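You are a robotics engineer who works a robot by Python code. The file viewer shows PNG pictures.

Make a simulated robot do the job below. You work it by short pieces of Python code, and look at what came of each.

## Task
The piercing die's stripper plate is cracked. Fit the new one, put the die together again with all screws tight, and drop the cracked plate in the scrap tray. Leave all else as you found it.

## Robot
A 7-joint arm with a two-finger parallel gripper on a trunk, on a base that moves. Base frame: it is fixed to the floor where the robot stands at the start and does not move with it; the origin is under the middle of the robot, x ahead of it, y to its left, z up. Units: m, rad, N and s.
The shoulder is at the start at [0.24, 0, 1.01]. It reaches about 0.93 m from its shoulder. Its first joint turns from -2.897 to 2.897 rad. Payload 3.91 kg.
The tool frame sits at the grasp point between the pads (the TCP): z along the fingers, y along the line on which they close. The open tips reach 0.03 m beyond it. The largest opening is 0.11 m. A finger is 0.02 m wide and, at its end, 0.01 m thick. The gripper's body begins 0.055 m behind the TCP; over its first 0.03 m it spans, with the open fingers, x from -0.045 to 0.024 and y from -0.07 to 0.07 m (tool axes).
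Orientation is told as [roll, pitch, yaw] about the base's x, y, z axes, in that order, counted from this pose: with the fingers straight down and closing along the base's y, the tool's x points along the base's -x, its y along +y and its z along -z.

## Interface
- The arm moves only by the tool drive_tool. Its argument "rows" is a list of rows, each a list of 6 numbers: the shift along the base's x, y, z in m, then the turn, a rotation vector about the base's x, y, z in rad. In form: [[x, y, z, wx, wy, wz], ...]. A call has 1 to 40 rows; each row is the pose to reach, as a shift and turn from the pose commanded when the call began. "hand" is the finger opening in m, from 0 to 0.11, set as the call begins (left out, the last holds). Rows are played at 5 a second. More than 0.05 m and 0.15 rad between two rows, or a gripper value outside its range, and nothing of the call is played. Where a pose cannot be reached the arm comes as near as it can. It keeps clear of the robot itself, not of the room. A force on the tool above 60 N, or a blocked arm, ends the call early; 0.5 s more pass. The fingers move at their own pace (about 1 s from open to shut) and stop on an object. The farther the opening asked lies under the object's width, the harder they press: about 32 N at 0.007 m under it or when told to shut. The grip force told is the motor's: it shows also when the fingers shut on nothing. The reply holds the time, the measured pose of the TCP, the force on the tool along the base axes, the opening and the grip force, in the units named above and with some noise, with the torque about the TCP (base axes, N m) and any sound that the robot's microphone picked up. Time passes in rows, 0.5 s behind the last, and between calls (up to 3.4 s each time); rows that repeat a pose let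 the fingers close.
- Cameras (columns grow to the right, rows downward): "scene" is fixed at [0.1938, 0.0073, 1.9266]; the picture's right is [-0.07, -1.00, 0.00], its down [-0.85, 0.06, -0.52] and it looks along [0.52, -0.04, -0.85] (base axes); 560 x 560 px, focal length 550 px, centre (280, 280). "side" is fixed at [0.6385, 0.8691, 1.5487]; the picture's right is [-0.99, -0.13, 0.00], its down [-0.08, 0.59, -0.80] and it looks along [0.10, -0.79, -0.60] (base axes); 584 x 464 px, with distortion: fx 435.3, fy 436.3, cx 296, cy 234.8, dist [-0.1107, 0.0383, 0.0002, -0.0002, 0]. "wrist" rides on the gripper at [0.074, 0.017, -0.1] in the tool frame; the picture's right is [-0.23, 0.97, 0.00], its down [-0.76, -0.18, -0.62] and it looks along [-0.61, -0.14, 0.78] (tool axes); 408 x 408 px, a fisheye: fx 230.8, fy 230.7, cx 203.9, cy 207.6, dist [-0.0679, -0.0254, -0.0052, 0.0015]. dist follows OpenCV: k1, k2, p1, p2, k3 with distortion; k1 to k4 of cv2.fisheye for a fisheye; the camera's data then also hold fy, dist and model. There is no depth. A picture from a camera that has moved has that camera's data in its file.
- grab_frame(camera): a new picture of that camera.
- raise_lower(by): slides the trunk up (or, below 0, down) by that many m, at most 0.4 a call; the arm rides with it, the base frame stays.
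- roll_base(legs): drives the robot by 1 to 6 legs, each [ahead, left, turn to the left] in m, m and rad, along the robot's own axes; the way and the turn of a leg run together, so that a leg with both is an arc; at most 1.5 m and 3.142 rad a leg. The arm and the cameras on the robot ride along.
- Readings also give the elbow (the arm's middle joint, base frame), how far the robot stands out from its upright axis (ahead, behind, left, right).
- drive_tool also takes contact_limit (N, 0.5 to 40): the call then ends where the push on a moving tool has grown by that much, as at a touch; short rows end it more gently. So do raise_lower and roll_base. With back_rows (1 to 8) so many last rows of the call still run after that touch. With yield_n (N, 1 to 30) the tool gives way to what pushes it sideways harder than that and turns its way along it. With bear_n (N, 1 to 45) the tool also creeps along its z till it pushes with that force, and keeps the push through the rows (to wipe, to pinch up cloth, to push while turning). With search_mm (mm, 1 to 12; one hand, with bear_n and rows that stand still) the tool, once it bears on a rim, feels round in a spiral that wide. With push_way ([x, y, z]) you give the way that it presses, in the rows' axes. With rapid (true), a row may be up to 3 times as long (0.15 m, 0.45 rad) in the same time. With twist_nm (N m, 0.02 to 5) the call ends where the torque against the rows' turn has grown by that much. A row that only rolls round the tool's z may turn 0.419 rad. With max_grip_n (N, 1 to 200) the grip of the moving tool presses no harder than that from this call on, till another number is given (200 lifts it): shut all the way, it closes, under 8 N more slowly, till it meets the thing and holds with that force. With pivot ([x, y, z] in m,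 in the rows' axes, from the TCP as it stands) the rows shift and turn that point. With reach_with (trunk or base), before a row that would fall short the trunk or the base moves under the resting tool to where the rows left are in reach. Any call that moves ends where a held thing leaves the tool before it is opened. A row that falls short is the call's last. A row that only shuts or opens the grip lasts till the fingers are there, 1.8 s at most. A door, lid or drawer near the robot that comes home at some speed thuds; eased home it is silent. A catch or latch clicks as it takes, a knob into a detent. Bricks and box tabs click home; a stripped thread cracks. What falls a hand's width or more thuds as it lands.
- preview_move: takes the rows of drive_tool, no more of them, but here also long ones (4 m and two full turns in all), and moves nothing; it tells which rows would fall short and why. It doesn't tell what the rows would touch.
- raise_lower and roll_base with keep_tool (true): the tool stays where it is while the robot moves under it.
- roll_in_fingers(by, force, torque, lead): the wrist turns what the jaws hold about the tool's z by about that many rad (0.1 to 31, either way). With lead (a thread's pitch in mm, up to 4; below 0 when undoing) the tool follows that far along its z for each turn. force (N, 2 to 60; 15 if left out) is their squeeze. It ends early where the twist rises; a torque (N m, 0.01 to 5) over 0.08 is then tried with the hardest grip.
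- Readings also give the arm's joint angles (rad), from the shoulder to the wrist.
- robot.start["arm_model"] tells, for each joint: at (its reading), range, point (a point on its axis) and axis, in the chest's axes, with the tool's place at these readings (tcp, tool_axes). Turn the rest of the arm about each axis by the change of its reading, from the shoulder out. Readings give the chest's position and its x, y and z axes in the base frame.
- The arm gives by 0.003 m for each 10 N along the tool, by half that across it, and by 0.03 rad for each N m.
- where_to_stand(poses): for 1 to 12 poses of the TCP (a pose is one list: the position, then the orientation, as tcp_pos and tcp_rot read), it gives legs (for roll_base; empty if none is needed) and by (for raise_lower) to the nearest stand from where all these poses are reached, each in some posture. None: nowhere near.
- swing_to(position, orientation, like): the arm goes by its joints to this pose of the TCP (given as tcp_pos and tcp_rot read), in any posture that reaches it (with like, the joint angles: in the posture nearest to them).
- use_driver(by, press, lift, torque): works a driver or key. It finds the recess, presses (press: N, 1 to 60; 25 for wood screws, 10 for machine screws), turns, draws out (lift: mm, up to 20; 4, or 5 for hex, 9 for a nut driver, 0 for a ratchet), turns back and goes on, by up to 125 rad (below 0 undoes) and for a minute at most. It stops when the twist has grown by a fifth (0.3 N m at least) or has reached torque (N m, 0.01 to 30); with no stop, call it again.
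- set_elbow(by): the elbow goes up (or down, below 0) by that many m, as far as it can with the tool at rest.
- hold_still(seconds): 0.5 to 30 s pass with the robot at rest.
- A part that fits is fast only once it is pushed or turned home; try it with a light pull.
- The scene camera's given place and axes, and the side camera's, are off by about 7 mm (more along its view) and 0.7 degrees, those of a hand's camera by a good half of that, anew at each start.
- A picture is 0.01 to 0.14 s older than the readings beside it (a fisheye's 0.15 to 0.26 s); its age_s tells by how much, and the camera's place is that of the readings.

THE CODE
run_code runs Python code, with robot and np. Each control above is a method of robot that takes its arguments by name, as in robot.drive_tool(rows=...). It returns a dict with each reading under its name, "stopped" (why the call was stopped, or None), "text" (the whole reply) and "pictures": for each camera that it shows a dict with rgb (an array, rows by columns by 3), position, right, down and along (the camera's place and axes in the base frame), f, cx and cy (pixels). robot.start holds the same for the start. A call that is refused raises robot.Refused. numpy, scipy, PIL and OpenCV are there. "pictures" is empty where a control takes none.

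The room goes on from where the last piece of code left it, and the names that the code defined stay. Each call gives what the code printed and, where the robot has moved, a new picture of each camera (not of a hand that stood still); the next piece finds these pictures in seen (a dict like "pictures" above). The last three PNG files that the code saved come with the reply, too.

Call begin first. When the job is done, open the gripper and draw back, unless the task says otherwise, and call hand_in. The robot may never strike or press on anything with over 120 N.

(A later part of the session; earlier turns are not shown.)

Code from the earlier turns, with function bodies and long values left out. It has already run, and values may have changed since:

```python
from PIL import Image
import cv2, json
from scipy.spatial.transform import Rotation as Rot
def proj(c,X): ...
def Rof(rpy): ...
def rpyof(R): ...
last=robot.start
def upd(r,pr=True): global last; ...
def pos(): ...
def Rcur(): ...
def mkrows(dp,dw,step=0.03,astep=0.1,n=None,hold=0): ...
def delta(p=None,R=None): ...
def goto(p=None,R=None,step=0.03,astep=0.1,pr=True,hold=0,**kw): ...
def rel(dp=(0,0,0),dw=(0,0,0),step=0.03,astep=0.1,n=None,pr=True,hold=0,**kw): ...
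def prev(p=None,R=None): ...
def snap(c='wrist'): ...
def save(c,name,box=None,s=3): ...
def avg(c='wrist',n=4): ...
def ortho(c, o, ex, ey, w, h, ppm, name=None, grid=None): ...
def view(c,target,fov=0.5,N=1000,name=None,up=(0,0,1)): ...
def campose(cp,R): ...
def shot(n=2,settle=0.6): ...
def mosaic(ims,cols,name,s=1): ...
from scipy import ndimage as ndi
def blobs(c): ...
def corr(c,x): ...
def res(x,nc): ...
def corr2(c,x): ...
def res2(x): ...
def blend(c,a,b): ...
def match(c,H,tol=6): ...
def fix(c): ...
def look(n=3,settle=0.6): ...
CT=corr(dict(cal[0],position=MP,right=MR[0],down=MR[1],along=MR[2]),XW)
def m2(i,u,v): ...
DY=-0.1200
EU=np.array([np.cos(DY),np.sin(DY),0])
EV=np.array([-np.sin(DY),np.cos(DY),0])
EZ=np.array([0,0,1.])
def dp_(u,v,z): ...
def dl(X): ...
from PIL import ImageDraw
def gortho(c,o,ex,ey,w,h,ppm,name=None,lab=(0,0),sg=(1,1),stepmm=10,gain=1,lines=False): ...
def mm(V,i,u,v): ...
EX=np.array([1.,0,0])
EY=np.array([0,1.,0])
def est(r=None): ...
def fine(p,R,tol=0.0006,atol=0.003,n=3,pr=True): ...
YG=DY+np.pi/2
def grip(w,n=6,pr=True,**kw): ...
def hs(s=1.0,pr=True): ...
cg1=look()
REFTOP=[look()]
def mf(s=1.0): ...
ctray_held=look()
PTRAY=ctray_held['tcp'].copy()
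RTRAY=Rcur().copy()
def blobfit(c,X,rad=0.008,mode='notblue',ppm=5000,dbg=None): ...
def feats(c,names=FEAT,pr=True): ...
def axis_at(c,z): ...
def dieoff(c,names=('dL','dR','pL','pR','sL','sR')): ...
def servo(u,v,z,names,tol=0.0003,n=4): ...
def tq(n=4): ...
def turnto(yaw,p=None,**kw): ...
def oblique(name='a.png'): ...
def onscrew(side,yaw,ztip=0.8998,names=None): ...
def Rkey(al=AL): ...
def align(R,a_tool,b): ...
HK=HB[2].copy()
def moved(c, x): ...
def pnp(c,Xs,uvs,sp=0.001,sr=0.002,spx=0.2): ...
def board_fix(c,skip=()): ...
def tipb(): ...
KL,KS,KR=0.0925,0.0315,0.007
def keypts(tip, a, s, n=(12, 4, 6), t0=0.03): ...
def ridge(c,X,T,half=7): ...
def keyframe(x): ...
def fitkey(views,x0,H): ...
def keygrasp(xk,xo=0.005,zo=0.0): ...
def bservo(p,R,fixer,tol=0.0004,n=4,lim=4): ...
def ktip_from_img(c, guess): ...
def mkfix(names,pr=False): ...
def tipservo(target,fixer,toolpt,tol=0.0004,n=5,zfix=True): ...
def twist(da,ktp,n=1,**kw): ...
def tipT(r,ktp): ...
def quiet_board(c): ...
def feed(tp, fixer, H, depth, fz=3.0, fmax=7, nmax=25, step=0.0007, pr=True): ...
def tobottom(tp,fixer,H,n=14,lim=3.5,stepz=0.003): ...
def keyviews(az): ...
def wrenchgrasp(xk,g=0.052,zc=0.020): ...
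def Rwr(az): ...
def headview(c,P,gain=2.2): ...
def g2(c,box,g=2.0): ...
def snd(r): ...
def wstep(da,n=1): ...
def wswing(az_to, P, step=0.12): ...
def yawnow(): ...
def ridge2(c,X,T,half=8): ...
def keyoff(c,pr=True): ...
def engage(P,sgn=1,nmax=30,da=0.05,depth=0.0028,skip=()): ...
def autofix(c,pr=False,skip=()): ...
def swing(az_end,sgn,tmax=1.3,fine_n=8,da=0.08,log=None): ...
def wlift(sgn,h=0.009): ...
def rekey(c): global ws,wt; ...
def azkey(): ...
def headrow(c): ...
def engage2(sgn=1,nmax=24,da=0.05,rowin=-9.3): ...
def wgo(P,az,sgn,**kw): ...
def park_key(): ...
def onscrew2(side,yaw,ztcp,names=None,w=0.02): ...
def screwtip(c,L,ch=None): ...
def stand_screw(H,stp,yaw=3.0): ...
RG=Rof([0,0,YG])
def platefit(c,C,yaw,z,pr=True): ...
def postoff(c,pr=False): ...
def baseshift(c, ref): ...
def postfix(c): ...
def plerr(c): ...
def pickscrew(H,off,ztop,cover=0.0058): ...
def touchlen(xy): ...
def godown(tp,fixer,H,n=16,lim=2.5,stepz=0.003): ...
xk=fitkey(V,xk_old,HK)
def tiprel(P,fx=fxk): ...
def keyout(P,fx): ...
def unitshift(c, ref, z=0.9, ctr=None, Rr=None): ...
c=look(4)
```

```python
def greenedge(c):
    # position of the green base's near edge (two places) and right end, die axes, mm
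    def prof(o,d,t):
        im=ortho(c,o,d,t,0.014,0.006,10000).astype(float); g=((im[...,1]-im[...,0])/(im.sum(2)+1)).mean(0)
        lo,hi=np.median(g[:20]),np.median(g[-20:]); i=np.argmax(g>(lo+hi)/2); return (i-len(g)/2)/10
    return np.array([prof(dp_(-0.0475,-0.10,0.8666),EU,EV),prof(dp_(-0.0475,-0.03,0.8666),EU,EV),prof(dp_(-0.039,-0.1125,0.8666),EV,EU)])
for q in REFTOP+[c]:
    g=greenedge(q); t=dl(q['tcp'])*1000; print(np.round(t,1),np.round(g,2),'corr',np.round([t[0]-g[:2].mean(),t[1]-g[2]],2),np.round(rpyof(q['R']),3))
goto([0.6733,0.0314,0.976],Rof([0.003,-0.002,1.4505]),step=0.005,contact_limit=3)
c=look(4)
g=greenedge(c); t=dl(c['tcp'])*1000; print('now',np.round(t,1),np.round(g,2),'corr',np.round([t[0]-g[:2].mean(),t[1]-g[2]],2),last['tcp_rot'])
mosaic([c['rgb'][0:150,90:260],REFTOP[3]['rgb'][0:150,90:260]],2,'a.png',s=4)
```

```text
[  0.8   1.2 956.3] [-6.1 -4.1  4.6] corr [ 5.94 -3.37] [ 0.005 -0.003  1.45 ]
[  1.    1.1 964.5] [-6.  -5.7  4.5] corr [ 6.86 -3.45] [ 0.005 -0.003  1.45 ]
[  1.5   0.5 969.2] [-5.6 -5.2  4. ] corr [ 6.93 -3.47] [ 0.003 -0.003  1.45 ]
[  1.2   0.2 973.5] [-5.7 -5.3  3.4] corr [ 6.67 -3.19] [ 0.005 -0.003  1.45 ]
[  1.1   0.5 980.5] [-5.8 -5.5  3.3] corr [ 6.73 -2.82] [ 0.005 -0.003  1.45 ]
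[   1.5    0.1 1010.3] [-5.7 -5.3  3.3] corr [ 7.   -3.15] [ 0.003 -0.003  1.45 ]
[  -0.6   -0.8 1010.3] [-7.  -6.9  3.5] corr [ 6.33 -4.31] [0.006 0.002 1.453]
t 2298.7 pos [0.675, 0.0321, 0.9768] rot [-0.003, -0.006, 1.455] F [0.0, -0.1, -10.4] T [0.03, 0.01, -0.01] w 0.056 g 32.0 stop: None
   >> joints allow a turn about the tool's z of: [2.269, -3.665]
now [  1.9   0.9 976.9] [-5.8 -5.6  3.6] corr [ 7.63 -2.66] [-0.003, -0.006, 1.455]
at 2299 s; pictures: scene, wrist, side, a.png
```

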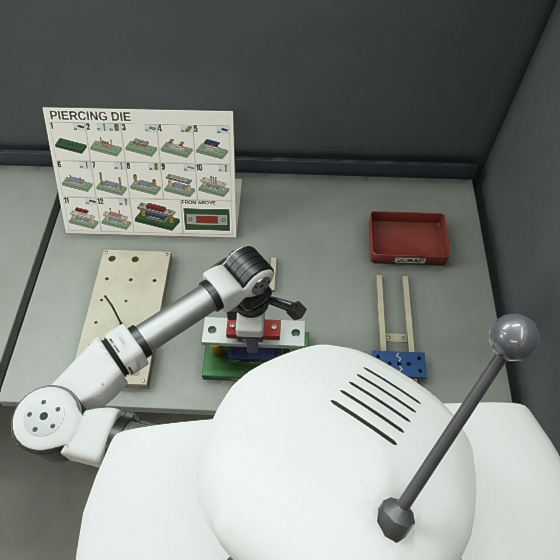

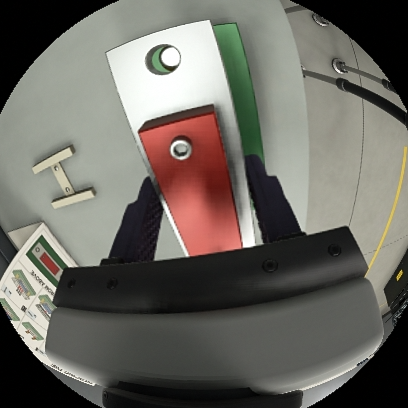

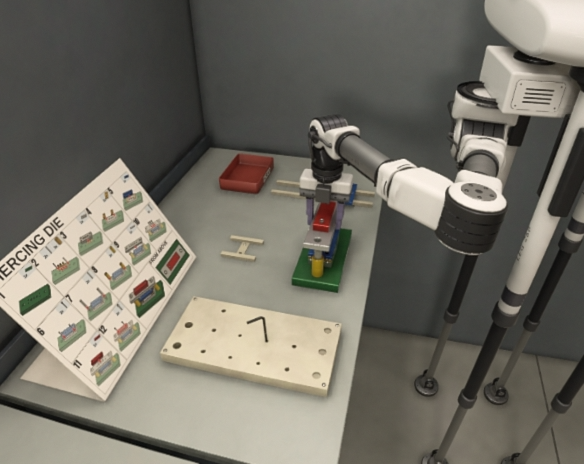

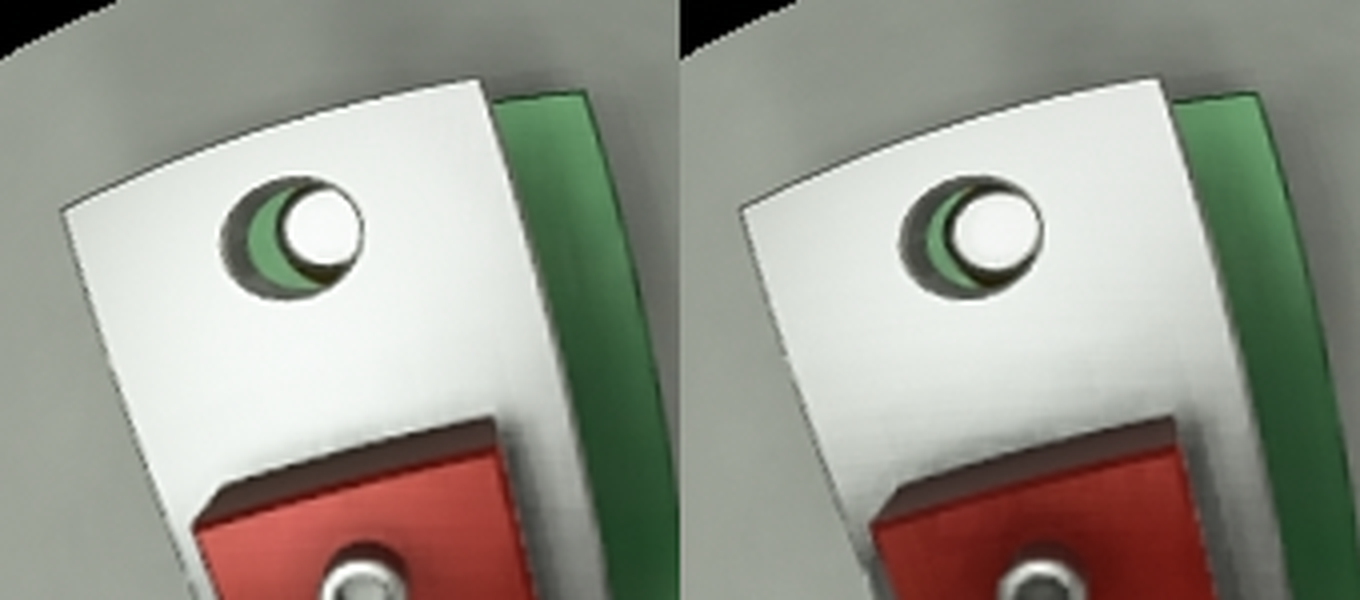

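```python
def greenedge(c):
    def prof(o,d,t):
        im=ortho(c,o,d,t,0.010,0.006,10000).astype(float); g=((im[...,1]-im[...,0])/(im.sum(2)+1)).mean(0)
        lo,hi=np.median(g[:15]),np.median(g[-15:]); i=np.argmax(g>(lo+hi)/2); return (i-len(g)/2)/10
    return np.array([prof(dp_(-0.053,-0.10,0.8666),EU,EV),prof(dp_(-0.053,-0.045,0.8666),EU,EV),prof(dp_(-0.044,-0.109,0.8666),EV,EU)])
def toppos(c):
    g=greenedge(c); t=dl(c['tcp']+c['R'][:,2]*0.025)*1000; return np.array([t[0]-g[:2].mean(),t[1]-g[2]])
TR=np.array([toppos(q) for q in REFTOP]); print(TR); T0=TR[1:4].mean(0)
Rt=Rof([0.002,-0.002,1.4505])
for i in range(5):
    c=look(2); e=toppos(c)-T0; dw=Rot.from_matrix(Rt@c['R'].T).as_rotvec(); print(np.round(e,2),np.round(dw*1000,1),c['tcp'][2])
    if np.linalg.norm(e)<0.4 and np.abs(dw).max()<0.004: break
    rel(-(e[0]*EU+e[1]*EV)*0.0008+EZ*(0.974-c['tcp'][2])*0.7,dw*0.8*(np.abs(dw)>0.0025),pr=False)
for i in range(8):
    rel((0,0,-0.0012),pr=False)
    c=look(1,0.7); e=toppos(c)-T0; f=np.array(last['mean force']); print(np.round(e,2),round(c['tcp'][2],4),f,last['torque'],last['tcp_rot'])
    if f[2]>-6: break
    d=np.array([f[0],f[1],0])*0.00012*(np.linalg.norm(f[:2])>0.8)
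    if np.linalg.norm(e)>0.6: d=d-(e[0]*EU+e[1]*EV)*0.0005
    if np.linalg.norm(d)>0: rel(d,pr=False)
c=look(3)
mosaic([c['rgb'][0:150,90:260],REFTOP[1]['rgb'][0:150,90:260]],2,'a.png',s=4)
```

```text
[[1.8159 0.3073]
 [1.8388 0.1267]
 [1.6548 0.1036]
 [1.5902 0.3887]
 [1.6576 0.6558]
 [1.9253 0.5223]]
[1.01 0.79] [-3.4  5.4 -4.5] 0.9768575326971916
[ 0.54 -0.21] [-4.7 -5.5  5.5] 0.9747362219264295
[ 0.8  -0.01] [ 6.1  0.3 -5.5] 0.974632029469352
[-0.26 -0.12] [-2.7  2.4  4.5] 0.9725511582072934
[0.5  0.08] [-2.9  1.3 -3.5] 0.974796897999521
[-0.21  0.12] 0.9726 [-0.16 -0.08 -9.38] [0.0, 0.01, 0.01] [0.001, -0.005, 1.454]
[ 0.21 -0.79] 0.9714 [ 0.01  0.12 -9.53] [-0.03, -0.01, 0.01] [0.001, -0.005, 1.454]
[-0.26  0.27] 0.97 [-0.06 -0.21 -9.74] [-0.02, 0.01, -0.05] [0.001, -0.005, 1.454]
[-0.83  0.33] 0.9691 [-0.03 -0.06 -9.36] [-0.01, -0.01, 0.04] [0.001, -0.005, 1.454]
[-0.43  0.05] 0.9679 [-0.16 -0.14 -9.8 ] [-0.02, -0.03, -0.03] [0.001, -0.005, 1.452]
[-0.3   0.25] 0.9667 [-0.44 -0.27 -9.6 ] [-0.01, 0.02, 0.01] [0.001, -0.005, 1.454]
[-0.26  0.15] 0.9651 [-0.97 -0.32 -9.26] [-0.04, 0.05, -0.03] [0.001, -0.005, 1.454]
[-0.21  0.15] 0.9651 [-0.83 -0.27 -9.5 ] [0.02, 0.03, -0.02] [0.001, -0.005, 1.454]
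at 2316 s; pictures: scene, wrist, side, a.png
```

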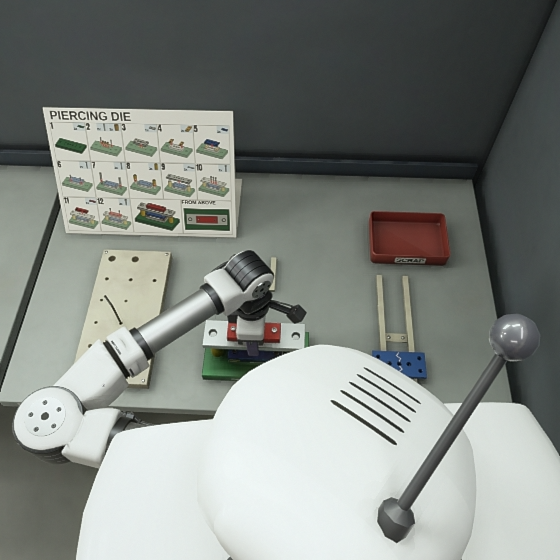

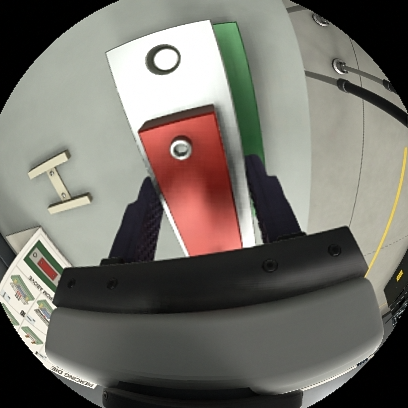

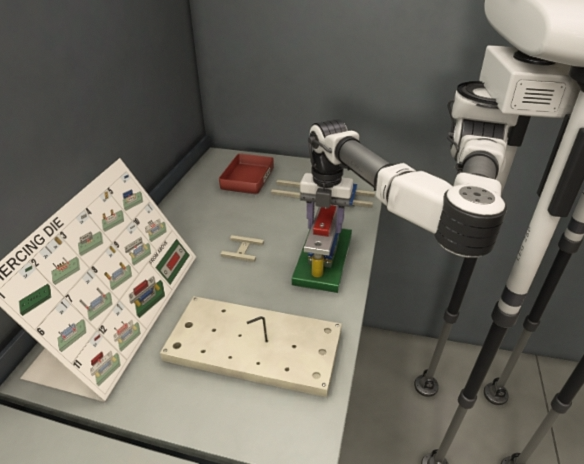

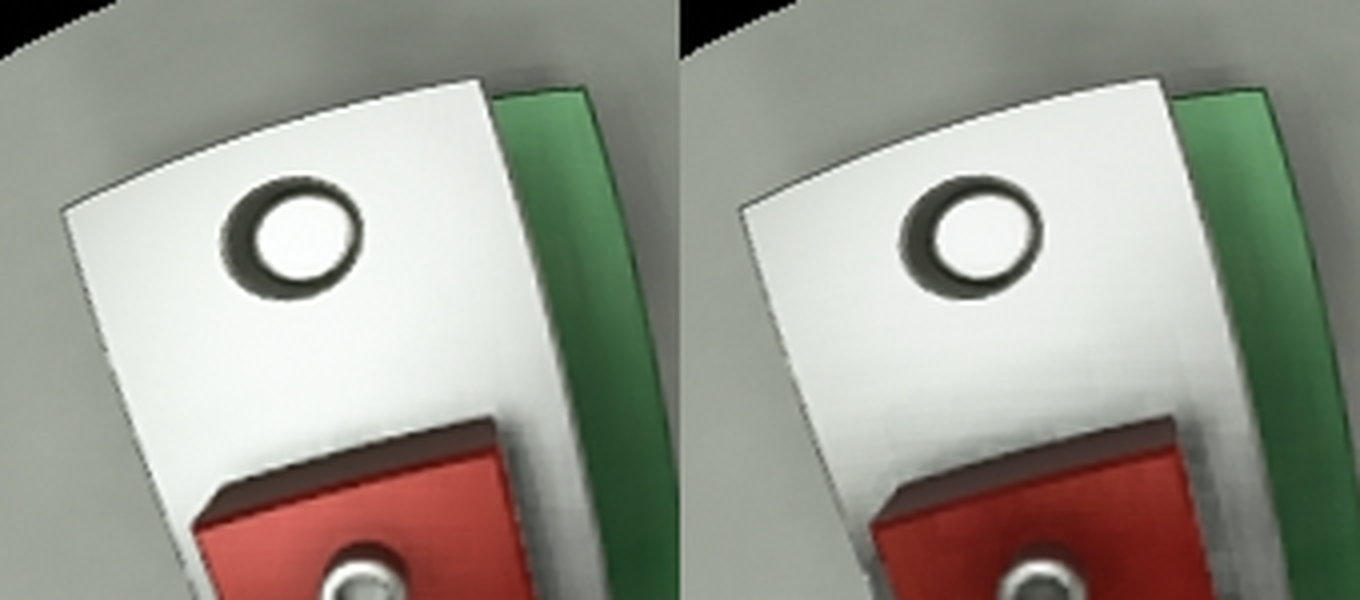

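```python
for i in range(22):
    rel((0,0,-0.0015),pr=False)
    c=look(1,0.7); f=np.array(last['mean force']); print(round(c['tcp'][2],4),f,last['torque'],last['tcp_rot'])
    if f[2]>-5.5: break
    d=np.array([f[0],f[1],0])*0.00014*(np.linalg.norm(f[:2])>0.6)
    if np.linalg.norm(d)>0: rel(d,pr=False)
c=look(3)
mosaic([c['rgb'][0:270,70:310],cg1['rgb'][0:270,70:310]],2,'a.png',s=3)
```

```text
0.9636 [-0.85 -0.37 -9.95] [-0.06, 0.0, -0.01] [0.001, -0.005, 1.452]
0.961 [ 0.19 -0.5  -9.77] [-0.04, -0.03, -0.05] [0.001, -0.005, 1.454]
0.9601 [-0.21 -0.21 -9.78] [-0.06, 0.03, -0.02] [0.001, -0.005, 1.452]
0.9578 [-0.74 -0.47 -9.88] [0.0, 0.01, 0.0] [0.001, -0.005, 1.454]
0.9559 [-0.11 -0.5  -9.23] [-0.04, 0.03, -0.01] [0.001, -0.005, 1.452]
0.9542 [-0.54 -0.33 -9.59] [-0.03, 0.01, -0.02] [0.001, -0.005, 1.452]
0.9535 [-0.02  0.08 -9.66] [-0.01, -0.01, -0.02] [0.001, -0.005, 1.454]
0.9532 [-0.21 -0.22 -9.41] [-0.03, 0.03, -0.03] [0.001, -0.005, 1.454]
0.9512 [-0.78 -0.73 -9.51] [-0.02, -0.03, -0.03] [0.001, -0.005, 1.452]
0.9506 [-0.01 -0.34 -9.79] [-0.01, 0.02, 0.01] [0.001, -0.005, 1.454]
0.9487 [-0.4  -0.33 -9.64] [0.0, 0.02, 0.01] [0.001, -0.005, 1.452]
0.9468 [ 0.17 -0.28 -9.88] [-0.01, 0.01, -0.01] [0.001, -0.005, 1.454]
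0.9457 [ 0.48 -0.44 -9.44] [-0.02, 0.0, 0.03] [0.001, -0.005, 1.452]
0.9433 [ 0.07 -0.63 -9.53] [-0.02, 0.01, -0.02] [0.001, -0.005, 1.454]
0.9412 [ 0.41 -0.25 -9.85] [-0.06, 0.01, -0.04] [0.001, -0.005, 1.454]
0.942 [ 1.03 -0.43 -8.52] [-0.03, -0.06, -0.03] [0.0, -0.003, 1.452]
0.942 [-0.27  0.32 -3.44] [-0.04, -0.02, 0.02] [0.0, -0.003, 1.452]
at 2340 s; pictures: scene, wrist, side, a.png
```

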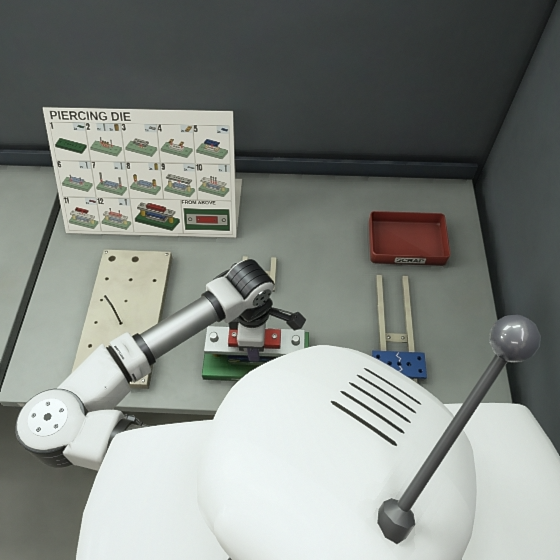

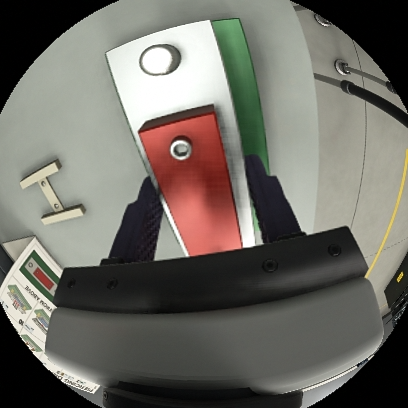

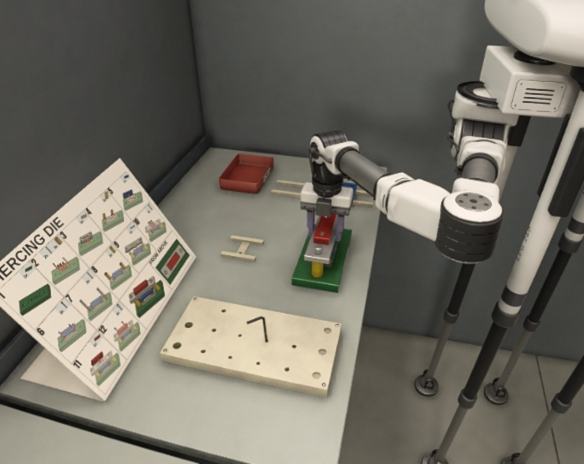

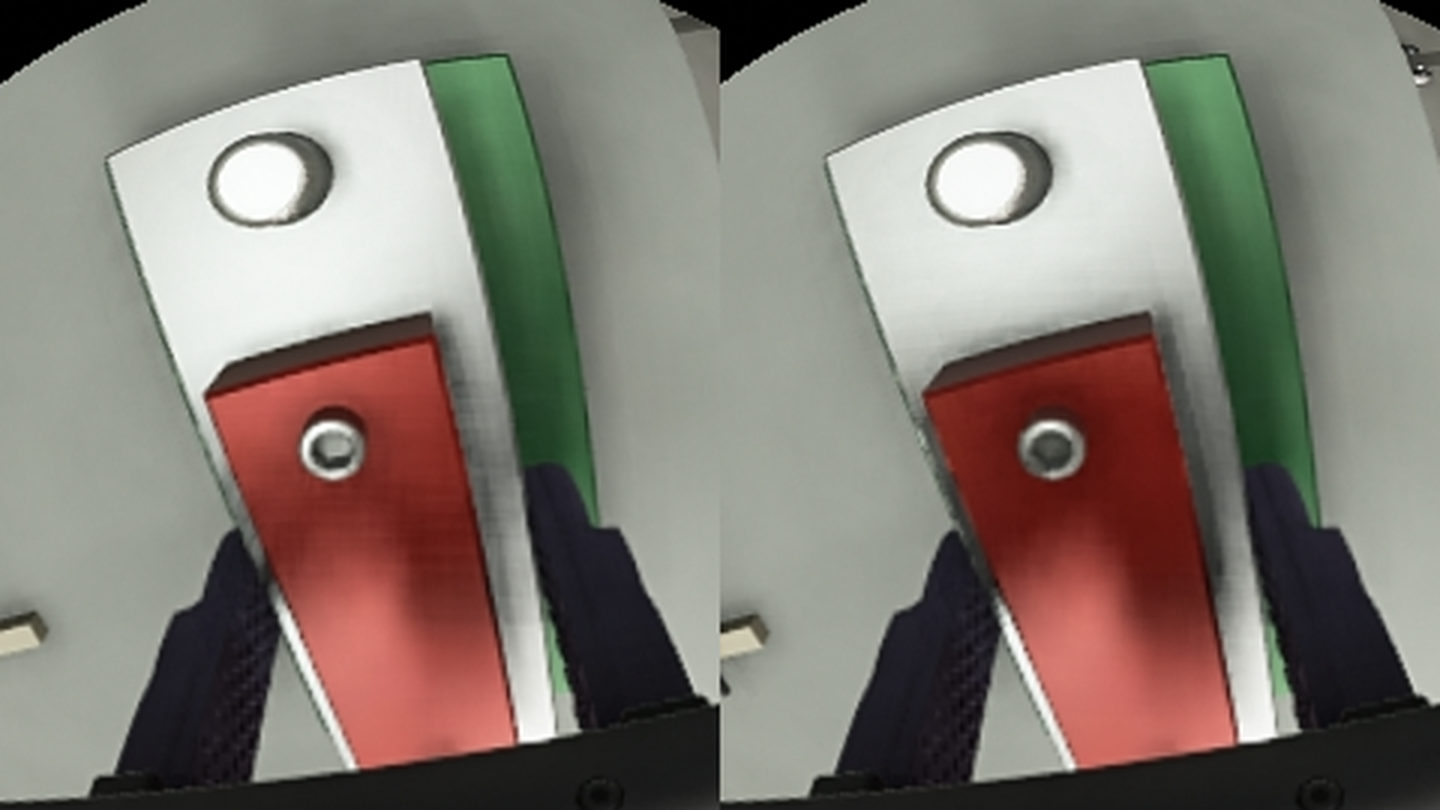

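```python
for i in range(3):
    f=mf(0.6); print(f)
    if f[2]>0.5: break
    rel((0,0,-0.0007),pr=False)
print(look(2)['tcp'])
grip(0.08,5,pr=False)
goto([pos()[0],pos()[1],1.04],step=0.012,pr=False)
c1=look(5)
turnto(DY+np.pi,dp_(0.04,0,1.05),hand=0.11); c2=look(5)
goto(dp_(0.085,0,0.965),Rof([0,-0.8,DY+np.pi]),pr=False); c3=look(6)
gortho(c3,dp_(0,0,0.91),EV,-EZ,0.24,0.11,6000,'a.png',lab=(0,0.91),sg=(1,-1),gain=1.6,stepmm=10)
goto(dp_(0.04,0,1.05),[0,0,DY+np.pi],pr=False)
ims=[gortho(q,dp_(0,0,0.949),-EV,-EU,0.12,0.05,9000,stepmm=10) for q in (c1,c2)]
mosaic(ims,1,'b.png')
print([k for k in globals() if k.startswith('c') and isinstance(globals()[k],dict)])
```

```text
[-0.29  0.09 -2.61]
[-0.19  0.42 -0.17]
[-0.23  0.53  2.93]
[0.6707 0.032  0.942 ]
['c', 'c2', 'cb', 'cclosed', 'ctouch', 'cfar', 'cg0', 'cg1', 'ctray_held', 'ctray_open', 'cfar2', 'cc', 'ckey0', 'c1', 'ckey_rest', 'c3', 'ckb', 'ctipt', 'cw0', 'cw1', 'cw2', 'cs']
at 2358 s; pictures: scene, wrist, side, a.png, b.png
```

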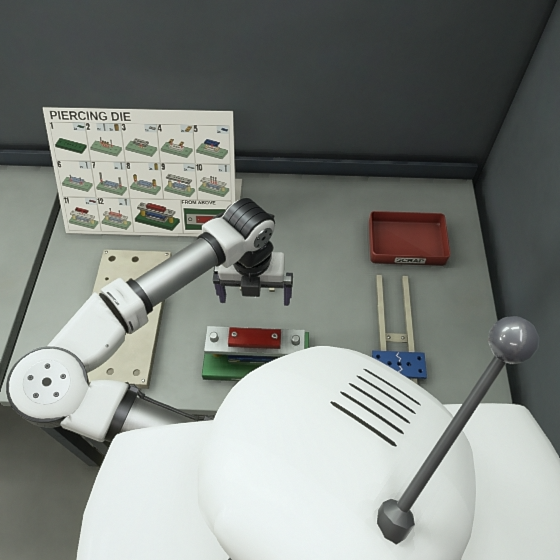

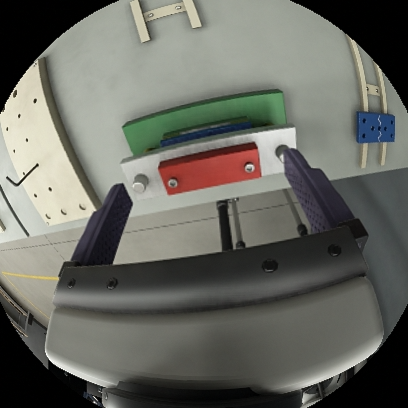

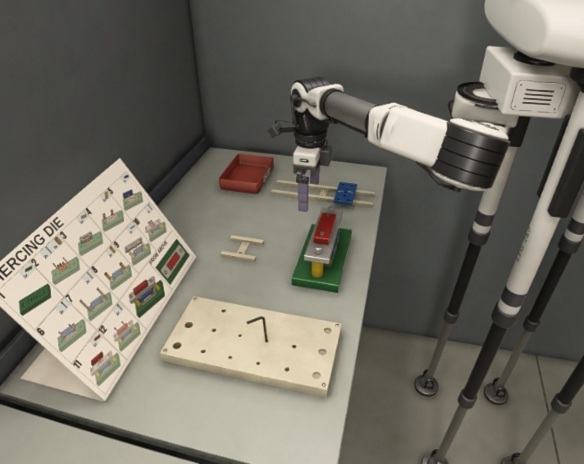

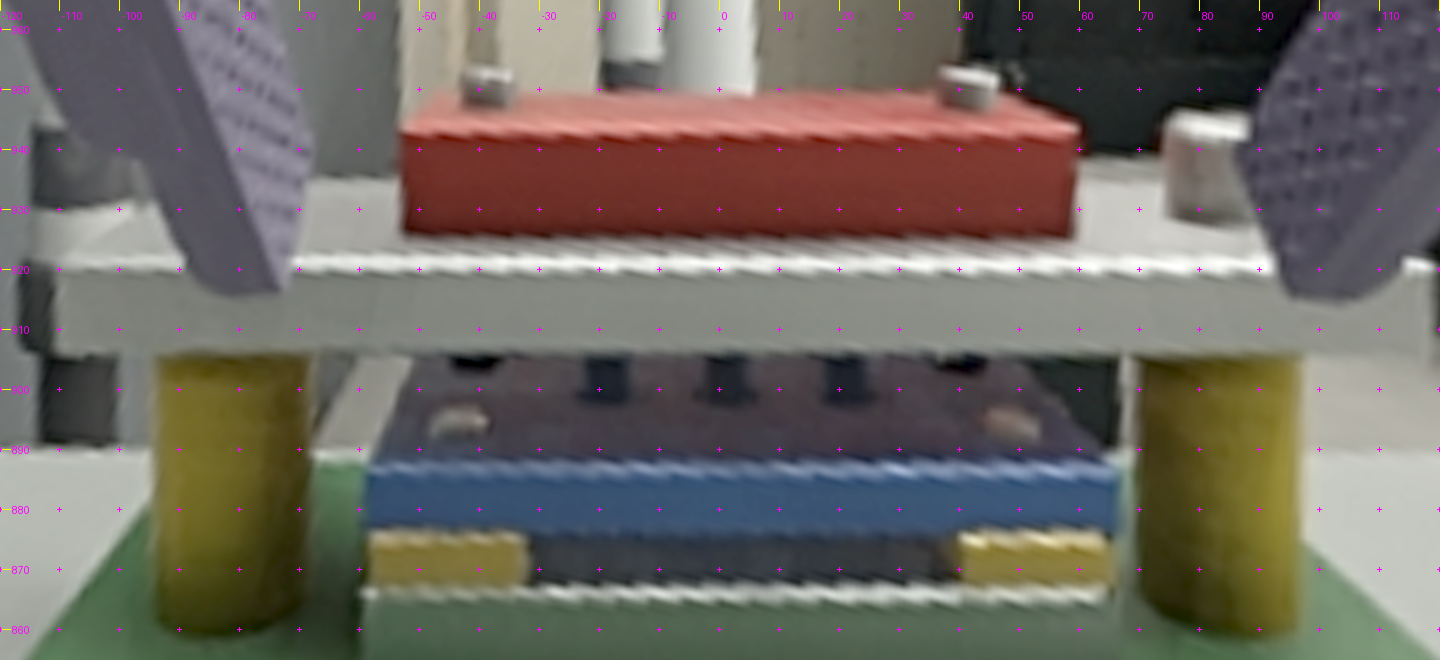

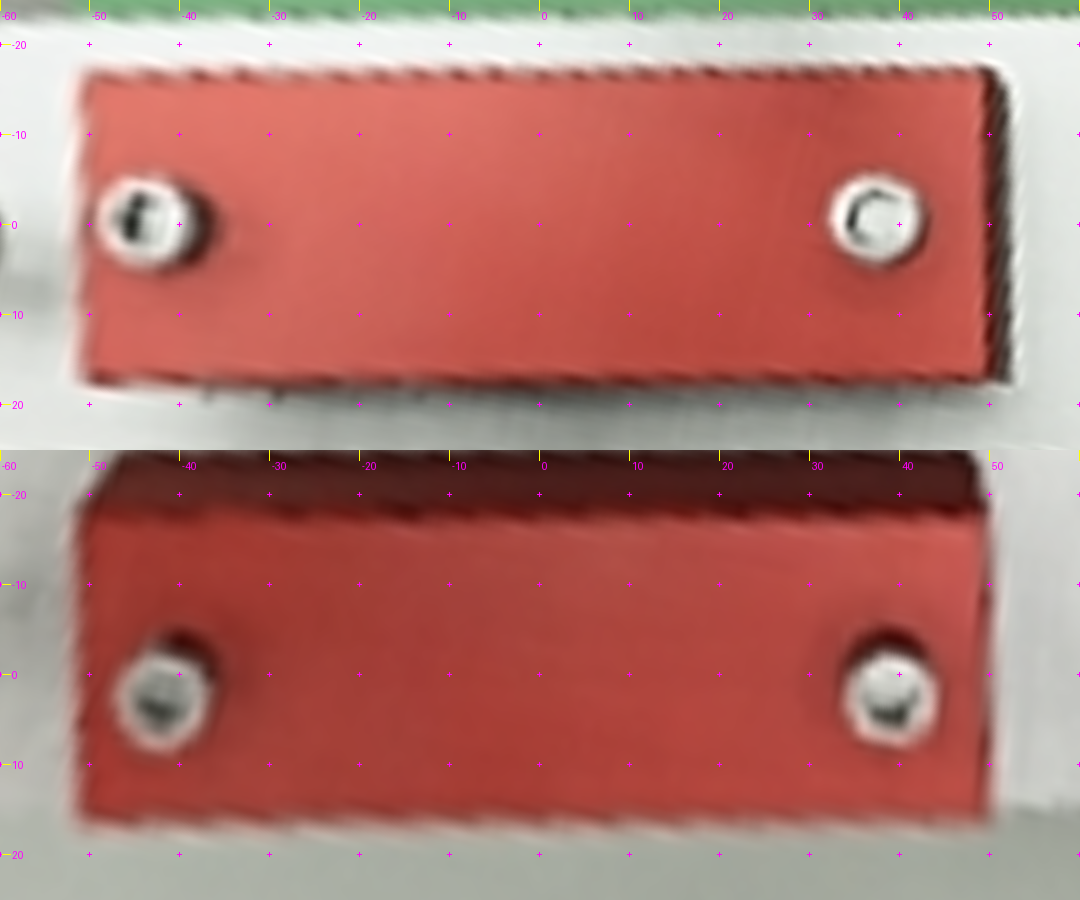

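```python
def headblob(c,X,rad=0.008,ppm=5000):
    X=np.array(X,float)
    for it in range(3):
        im=ortho(c,X,EX,EY,2*rad+0.002,2*rad+0.002,ppm).astype(float)
        n=im.shape[0]; yy,xx=(np.mgrid[:n,:n]-n/2+.5)/ppm; rr=np.hypot(xx,yy)
        s=im[...,1]/(im[...,0]+1); bg=np.median(s[(rr>rad-0.0012)&(rr<rad)])
        w=ndi.binary_fill_holes((s>(bg+1.0)/2)&(rr<rad-0.0008))*1.
        X=X+np.array([(w*xx).sum(),(w*yy).sum(),0])/w.sum()
    return X,2*np.sqrt(w.sum()/np.pi)/ppm
for v in (0.039,-0.039):
    for q in (c1,c2):
        X,d=headblob(q,dp_(0,v,0.953)); print(np.round(dl(X)*1000,1),round(d*1000,1))
goto(dp_(0.04,0,1.06),pr=False)
turnto(2.2,[0.74,0.25,1.05])
def seekey(az,x0):
    V=[]
    for yaw,pit,z in ((az+np.pi/2,-0.4,0.98),(az,-0.2,0.99)):
        p=pos()
        if p[2]<0.995: goto([p[0],p[1],1.0],pr=False)
        R=Rof([0,pit,yaw]); d=np.array([np.cos(yaw),np.sin(yaw),0])
        goto(None,[0,0,yaw],astep=0.14,hand=0.11,pr=False)
        goto(np.r_[HK[:2],z]-d*0.02*abs(pit)/0.4,R,astep=0.14,pr=False); V.append(board_fix(look(3)))
    x=fitkey(V,x0,HK); print(x0,x)
    ims=[]
    for c in V:
        I=Image.fromarray(c['rgb']).resize((1224,1224),Image.BICUBIC); d=ImageDraw.Draw(I)
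        for u,v in proj(c,keypts(*keyframe(x))[0]): d.ellipse([(u+.5)*3-1,(v+.5)*3-1,(u+.5)*3+1,(v+.5)*3+1],fill=(255,0,0))
        ims.append(np.array(I)[200:800,300:900])
    mosaic(ims,2,'a.png'); return x
xk=seekey(0.6,xk)
```

```text
[ -0.   41.2 953. ] 10.2
[ -0.3  40.6 953. ] 10.3
[  0.3 -38.2 953. ] 9.8
[ -0.1 -38.6 953. ] 10.0
board n 10 corr [ 0.5  0.1 -0.9 -0.6 -1.5 -0.6] e 0.16
board n 10 corr [ 0.4  0.3 -0.3 -0.3 -0.6 -0.2] e 0.21
n [18 18] rms 0.07228342101845399 width 0.005548995468246968
[0.7629 0.323  0.8433 0.0445 0.0114 0.5802] [ 0.7629  0.3232  0.8437  0.0423 -0.0016  0.5912]
at 2368 s; pictures: scene, wrist, side, a.png
```

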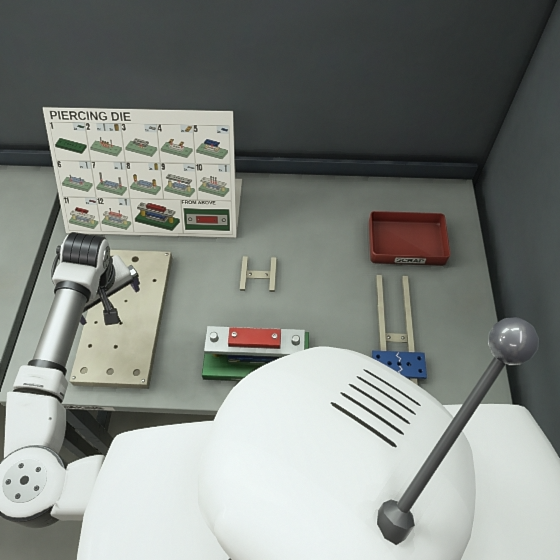

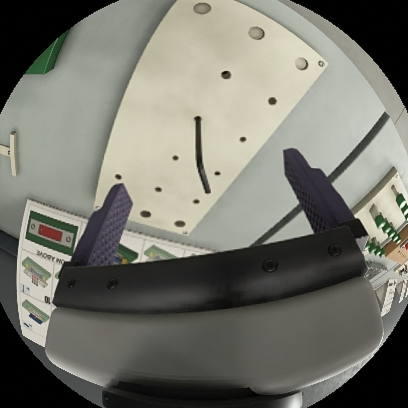

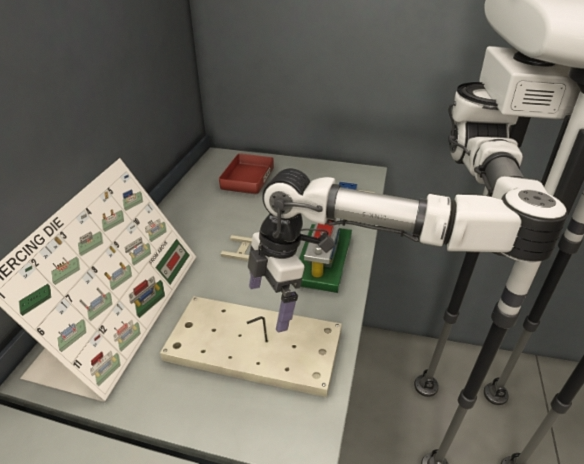

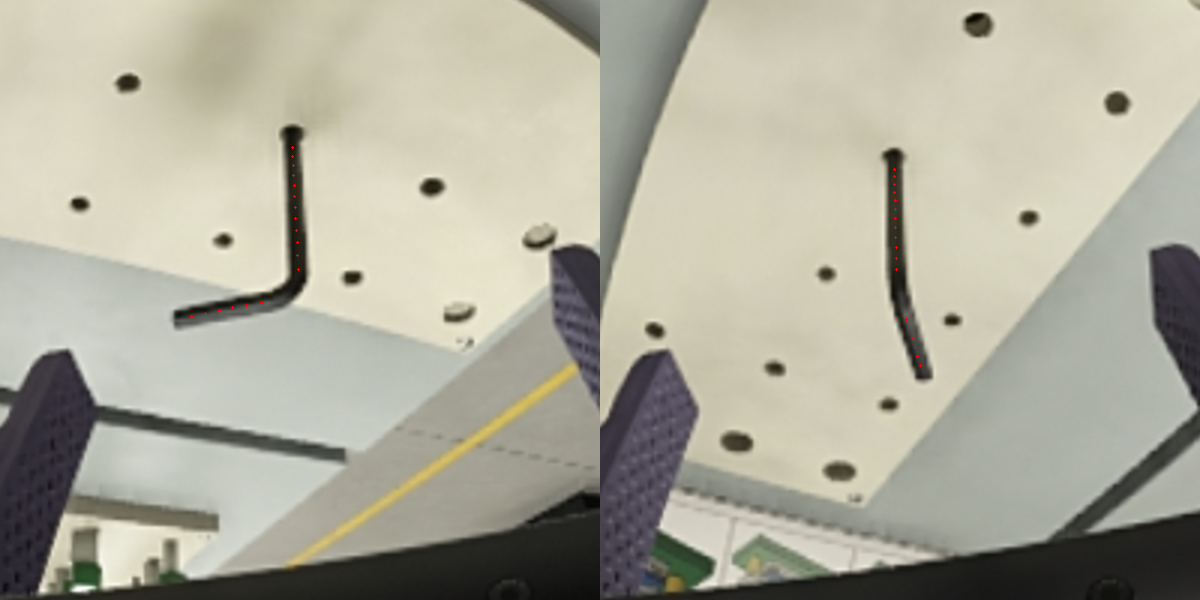

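```python
pw,Rw=wrenchgrasp(xk); tip,a,s=keyframe(xk)
goto([pos()[0],pos()[1],1.01],[0,0,0.6],pr=False)
turnto(xk[5]+np.pi,[pw[0]-s[0]*0.04,pw[1]-s[1]*0.04,1.02],hand=0.02)
goto(pw-s*0.04+[0,0,0.09],Rw,pr=False)
goto(pw-Rw[:,2]*0.035,Rw,step=0.012,contact_limit=4,pr=False)
c=bservo(pw-Rw[:,2]*0.035,Rw,quiet_board,tol=0.001,n=2)
r=rel(pw-c['tcp'],step=0.005,contact_limit=3)
assert not r['stopped']
c=bservo(pw,Rw,quiet_board,tol=0.0006,n=4)
grip(0.0,8)
c=quiet_board(look(3)); PWB=c['tcp'].copy(); RWB=c['R'].copy(); R=RWB
wa=a@R; ws=s@R; wl=(tip-PWB)@R; wt=(tip+a*(KL+0.0005)+s*0.0325-PWB)@R
print(wa,ws,wt,wl,last['mean force'],last['grip_force'])
assert last['grip_force']>25 and last['width']>0.003
r=rel(a*0.028,step=0.002,contact_limit=6)
assert not r['stopped']
rel((0,0,0.06),step=0.015,pr=False)
goto([0.77,0.30,1.04],[0,0,3.4],pr=False)
c=look(4); rekey(c)
TL=dp_(0,0.040,0.9535); TRr=dp_(0,-0.0395,0.9535)
R=Rwr(3.6)
goto(TL+[0,0,0.07]-R@wt,R,pr=False)
goto(TL+[0,0,0.012]-R@wt,R,step=0.01,contact_limit=3)
c=look(4); print(c['tcp']+c['R']@wt-TL, proj(c,TL), proj(CT,wt))
save(c,'a.png',(110,30,270,190),6)
```

```text
err [-1.83  2.14  1.36] [-3.6 -0.7  1. ]
  err [-0.89  0.01  0.27] [-4.6 -1.2  0.7]
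t 2384.2 pos [0.7497, 0.3135, 0.8956] rot [-0.05, 0.926, -2.59] F [-1.0, 0.3, 0.4] T [-0.01, 0.02, -0.02] w 0.0198 g 0.1 stop: None
   >> joints allow a turn about the tool's z of: [4.712, -2.618]
  err [0.77 0.37 0.54] [-3.6 -0.8  0.9]
  err [ 0.83  0.42 -0.83] [ 6.4 -3.1  1.1]
  err [-0.19 -0.57  0.57] [-2.  -0.4  2.9]
  err [-0.17 -0.63  0.56] [-2.  -0.   3.1]
t 2390.0 pos [0.7517, 0.3148, 0.8954] rot [-0.047, 0.925, -2.588] F [0.6, -1.9, -0.1] T [-0.06, -0.05, -0.06] w 0.0039 g 32.4 stop: None
   >> mean force: [0.25, -0.83, 0.23]
   >> joints allow a turn about the tool's z of: [4.712, -2.618]
[ 0.8199 -0.0022 -0.5725] [ 0.5725 -0.0017  0.8199] [ 0.0618 -0.0001  0.0159] [-0.0331  0.0001  0.0425] [0.95, -1.01, -0.05] 32.2
t 2393.9 pos [0.752, 0.3144, 0.9231] rot [-0.049, 0.924, -2.59] F [-0.2, 0.2, -0.2] T [0.01, 0.05, -0.01] w 0.0039 g 31.8 stop: None
   >> joints allow a turn about the tool's z of: [1.222, -2.793]
y off mm [ 0.   -0.05 -0.05  0.    0.   -0.18 -0.24 -0.2  -0.31 -0.32]
wt [ 0.0618 -0.0001  0.0159] ws [0.5725 0.008  0.8199]
t 2403.5 pos [0.6421, 0.0567, 1.0133] rot [-0.006, -0.613, -2.675] F [-0.1, -0.7, -1.1] T [-0.04, 0.04, 0.02] w 0.0039 g 32.3 stop: None
   >> joints allow a turn about the tool's z of: [4.363, -0.524]
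[0.0019 0.0044 0.0114] [180.2119  80.845 ] [173.7373  90.8249]
at 2404 s; pictures: scene, wrist, side, a.png
```

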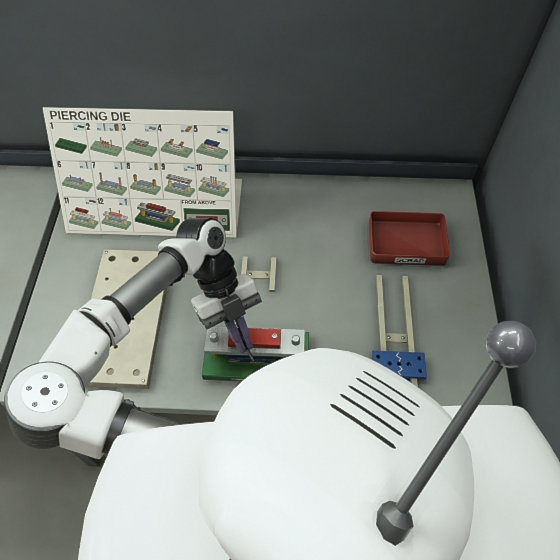

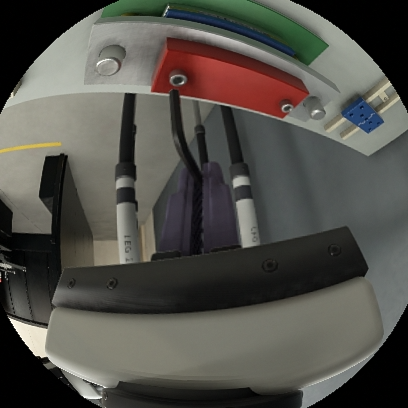

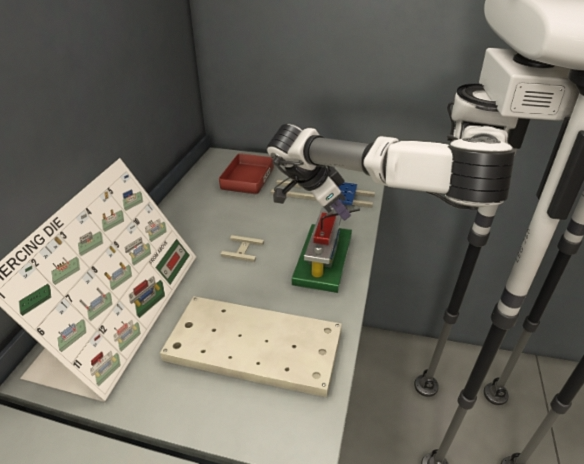

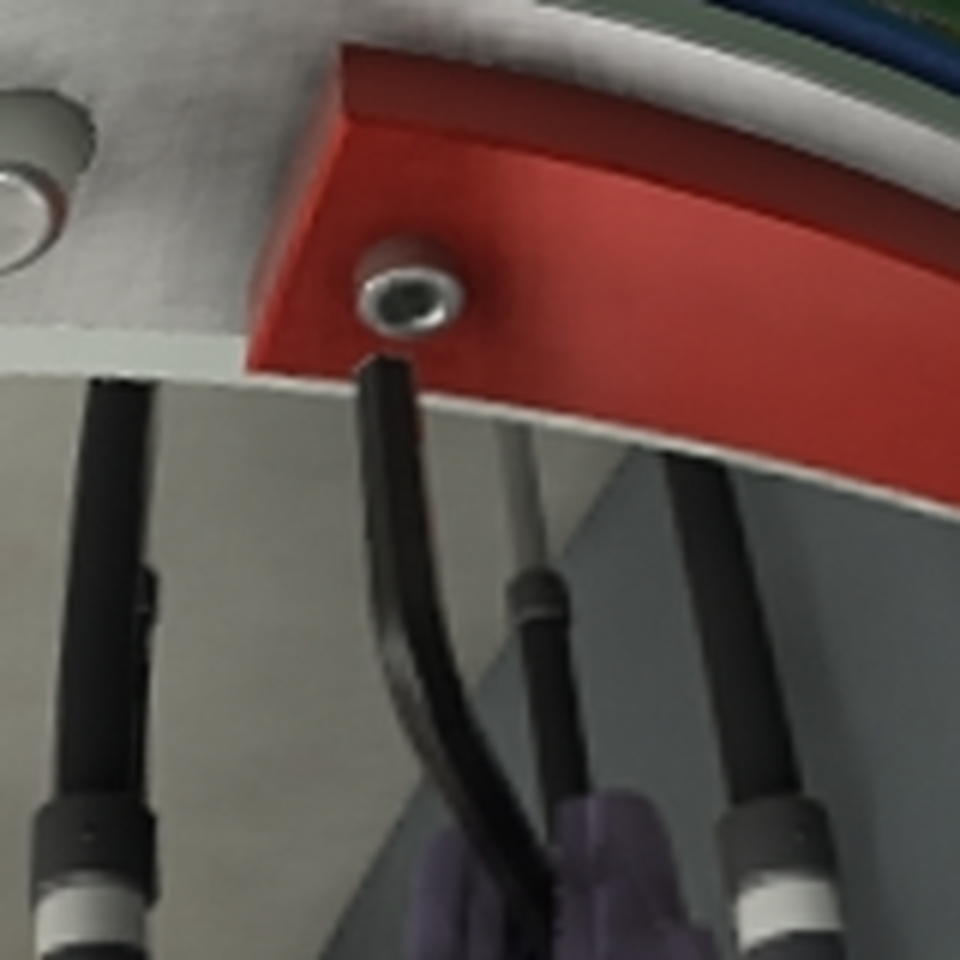

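```python
def ringfit(c,X,ppm=8000):
    im=ortho(c,X,EX,EY,0.02,0.02,ppm).astype(np.float32)[...,1]; im=np.minimum(im,np.percentile(im,95))
    n=int(0.012*ppm); yy,xx=(np.mgrid[:n,:n]-n/2+.5)/ppm; rr=np.hypot(xx,yy)
    T=cv2.GaussianBlur(((rr>0.0029)&(rr<0.0046)).astype(np.float32),(0,0),3)
    m=cv2.matchTemplate(im,T,cv2.TM_CCOEFF_NORMED); _,mx,_,loc=cv2.minMaxLoc(m)
    sh=(np.array(loc)-(np.array(m.shape[::-1])-1)/2)/ppm
    return X+np.r_[sh,0],mx
def topfixer(c,T,side):
    X,mx=ringfit(c,T); print('head',np.round((X-T)*1000,2),round(mx,2)); ref=moved(c,np.r_[T-X,0,0,0])
    o=dp_(0.016,side*0.048,0.948)
    def red(I): I=I.astype(np.float32); return cv2.GaussianBlur(I[...,0],(0,0),2)
    A=red(ortho(ref,o,EX,EY,0.012,0.012,8000))
    def fx(q):
        B=red(ortho(q,o,EX,EY,0.022,0.022,8000)); m=cv2.matchTemplate(B,A,cv2.TM_CCOEFF_NORMED); _,mx,_,loc=cv2.minMaxLoc(m)
        sh=(np.array(loc)-(np.array(m.shape[::-1])-1)/2)/8000
        return moved(q,np.r_[-sh,0,0,0,0])
    return fx
def engage3(T,fx,sgn=-1,nmax=30,da=0.05):
    z0=None
    for i in range(nmax):
        c=fx(look(1,0.6)); f=np.array(last['mean force']); t=(c['tcp']+c['R']@wt-T)*1000; Tz=tipT(last,wt)[2]
        print('   az %.2f'%azkey(),np.round(t,1),np.round(f,1),'Tz %.2f'%Tz)
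        if t[2]<-2.2 and f[2]>1.8: return True
        if abs(Tz)>0.25 and f[2]>1: return True
        dz=-0.0007 if f[2]<1.5 else (-0.0002 if f[2]<2.3 else (0 if f[2]<3.5 else 0.0003))
        a=sgn*da if f[2]>1.5 else 0
        side=-t[:2]*0.0004*(np.linalg.norm(t[:2])>0.7 and t[2]>-1.2)
        upd(robot.drive_tool(rows=[list(np.r_[f[:2]*0.00012+side,dz])+[0,0,a]],pivot=list(Rcur()@wt)),False)
    return False
fxT=topfixer(look(4),TL,1)
tipservo(TL+[0,0,0.008],fxT,wt,tol=0.0006,n=3)
fxT=topfixer(look(4),TL,1)
c=tipservo(TL+[0,0,0.002],fxT,wt,tol=0.0006,n=4)
save(c,'a.png',(140,55,220,135),10)
```

```text
head [0.75 1.88 0.  ] 0.9
  tip err [-1.19 -2.56 -3.41] [-0.006, -0.613, -2.675]
  tip err [ 0.14 -0.46 -1.64] [-0.006, -0.613, -2.675]
  tip err [0.44 0.61 0.04] [-0.006, -0.613, -2.675]
head [-0.38  0.88  0.  ] 0.85
  tip err [ 0.19  0.54 -5.96] [-0.006, -0.613, -2.675]
  tip err [ 0.36  0.48 -0.83] [-0.006, -0.611, -2.675]
  tip err [-0.98 -0.37 -1.6 ] [-0.007, -0.612, -2.676]
  tip err [0.44 0.61 1.01] [-0.005, -0.612, -2.676]
at 2412 s; pictures: scene, wrist, side, a.png
```

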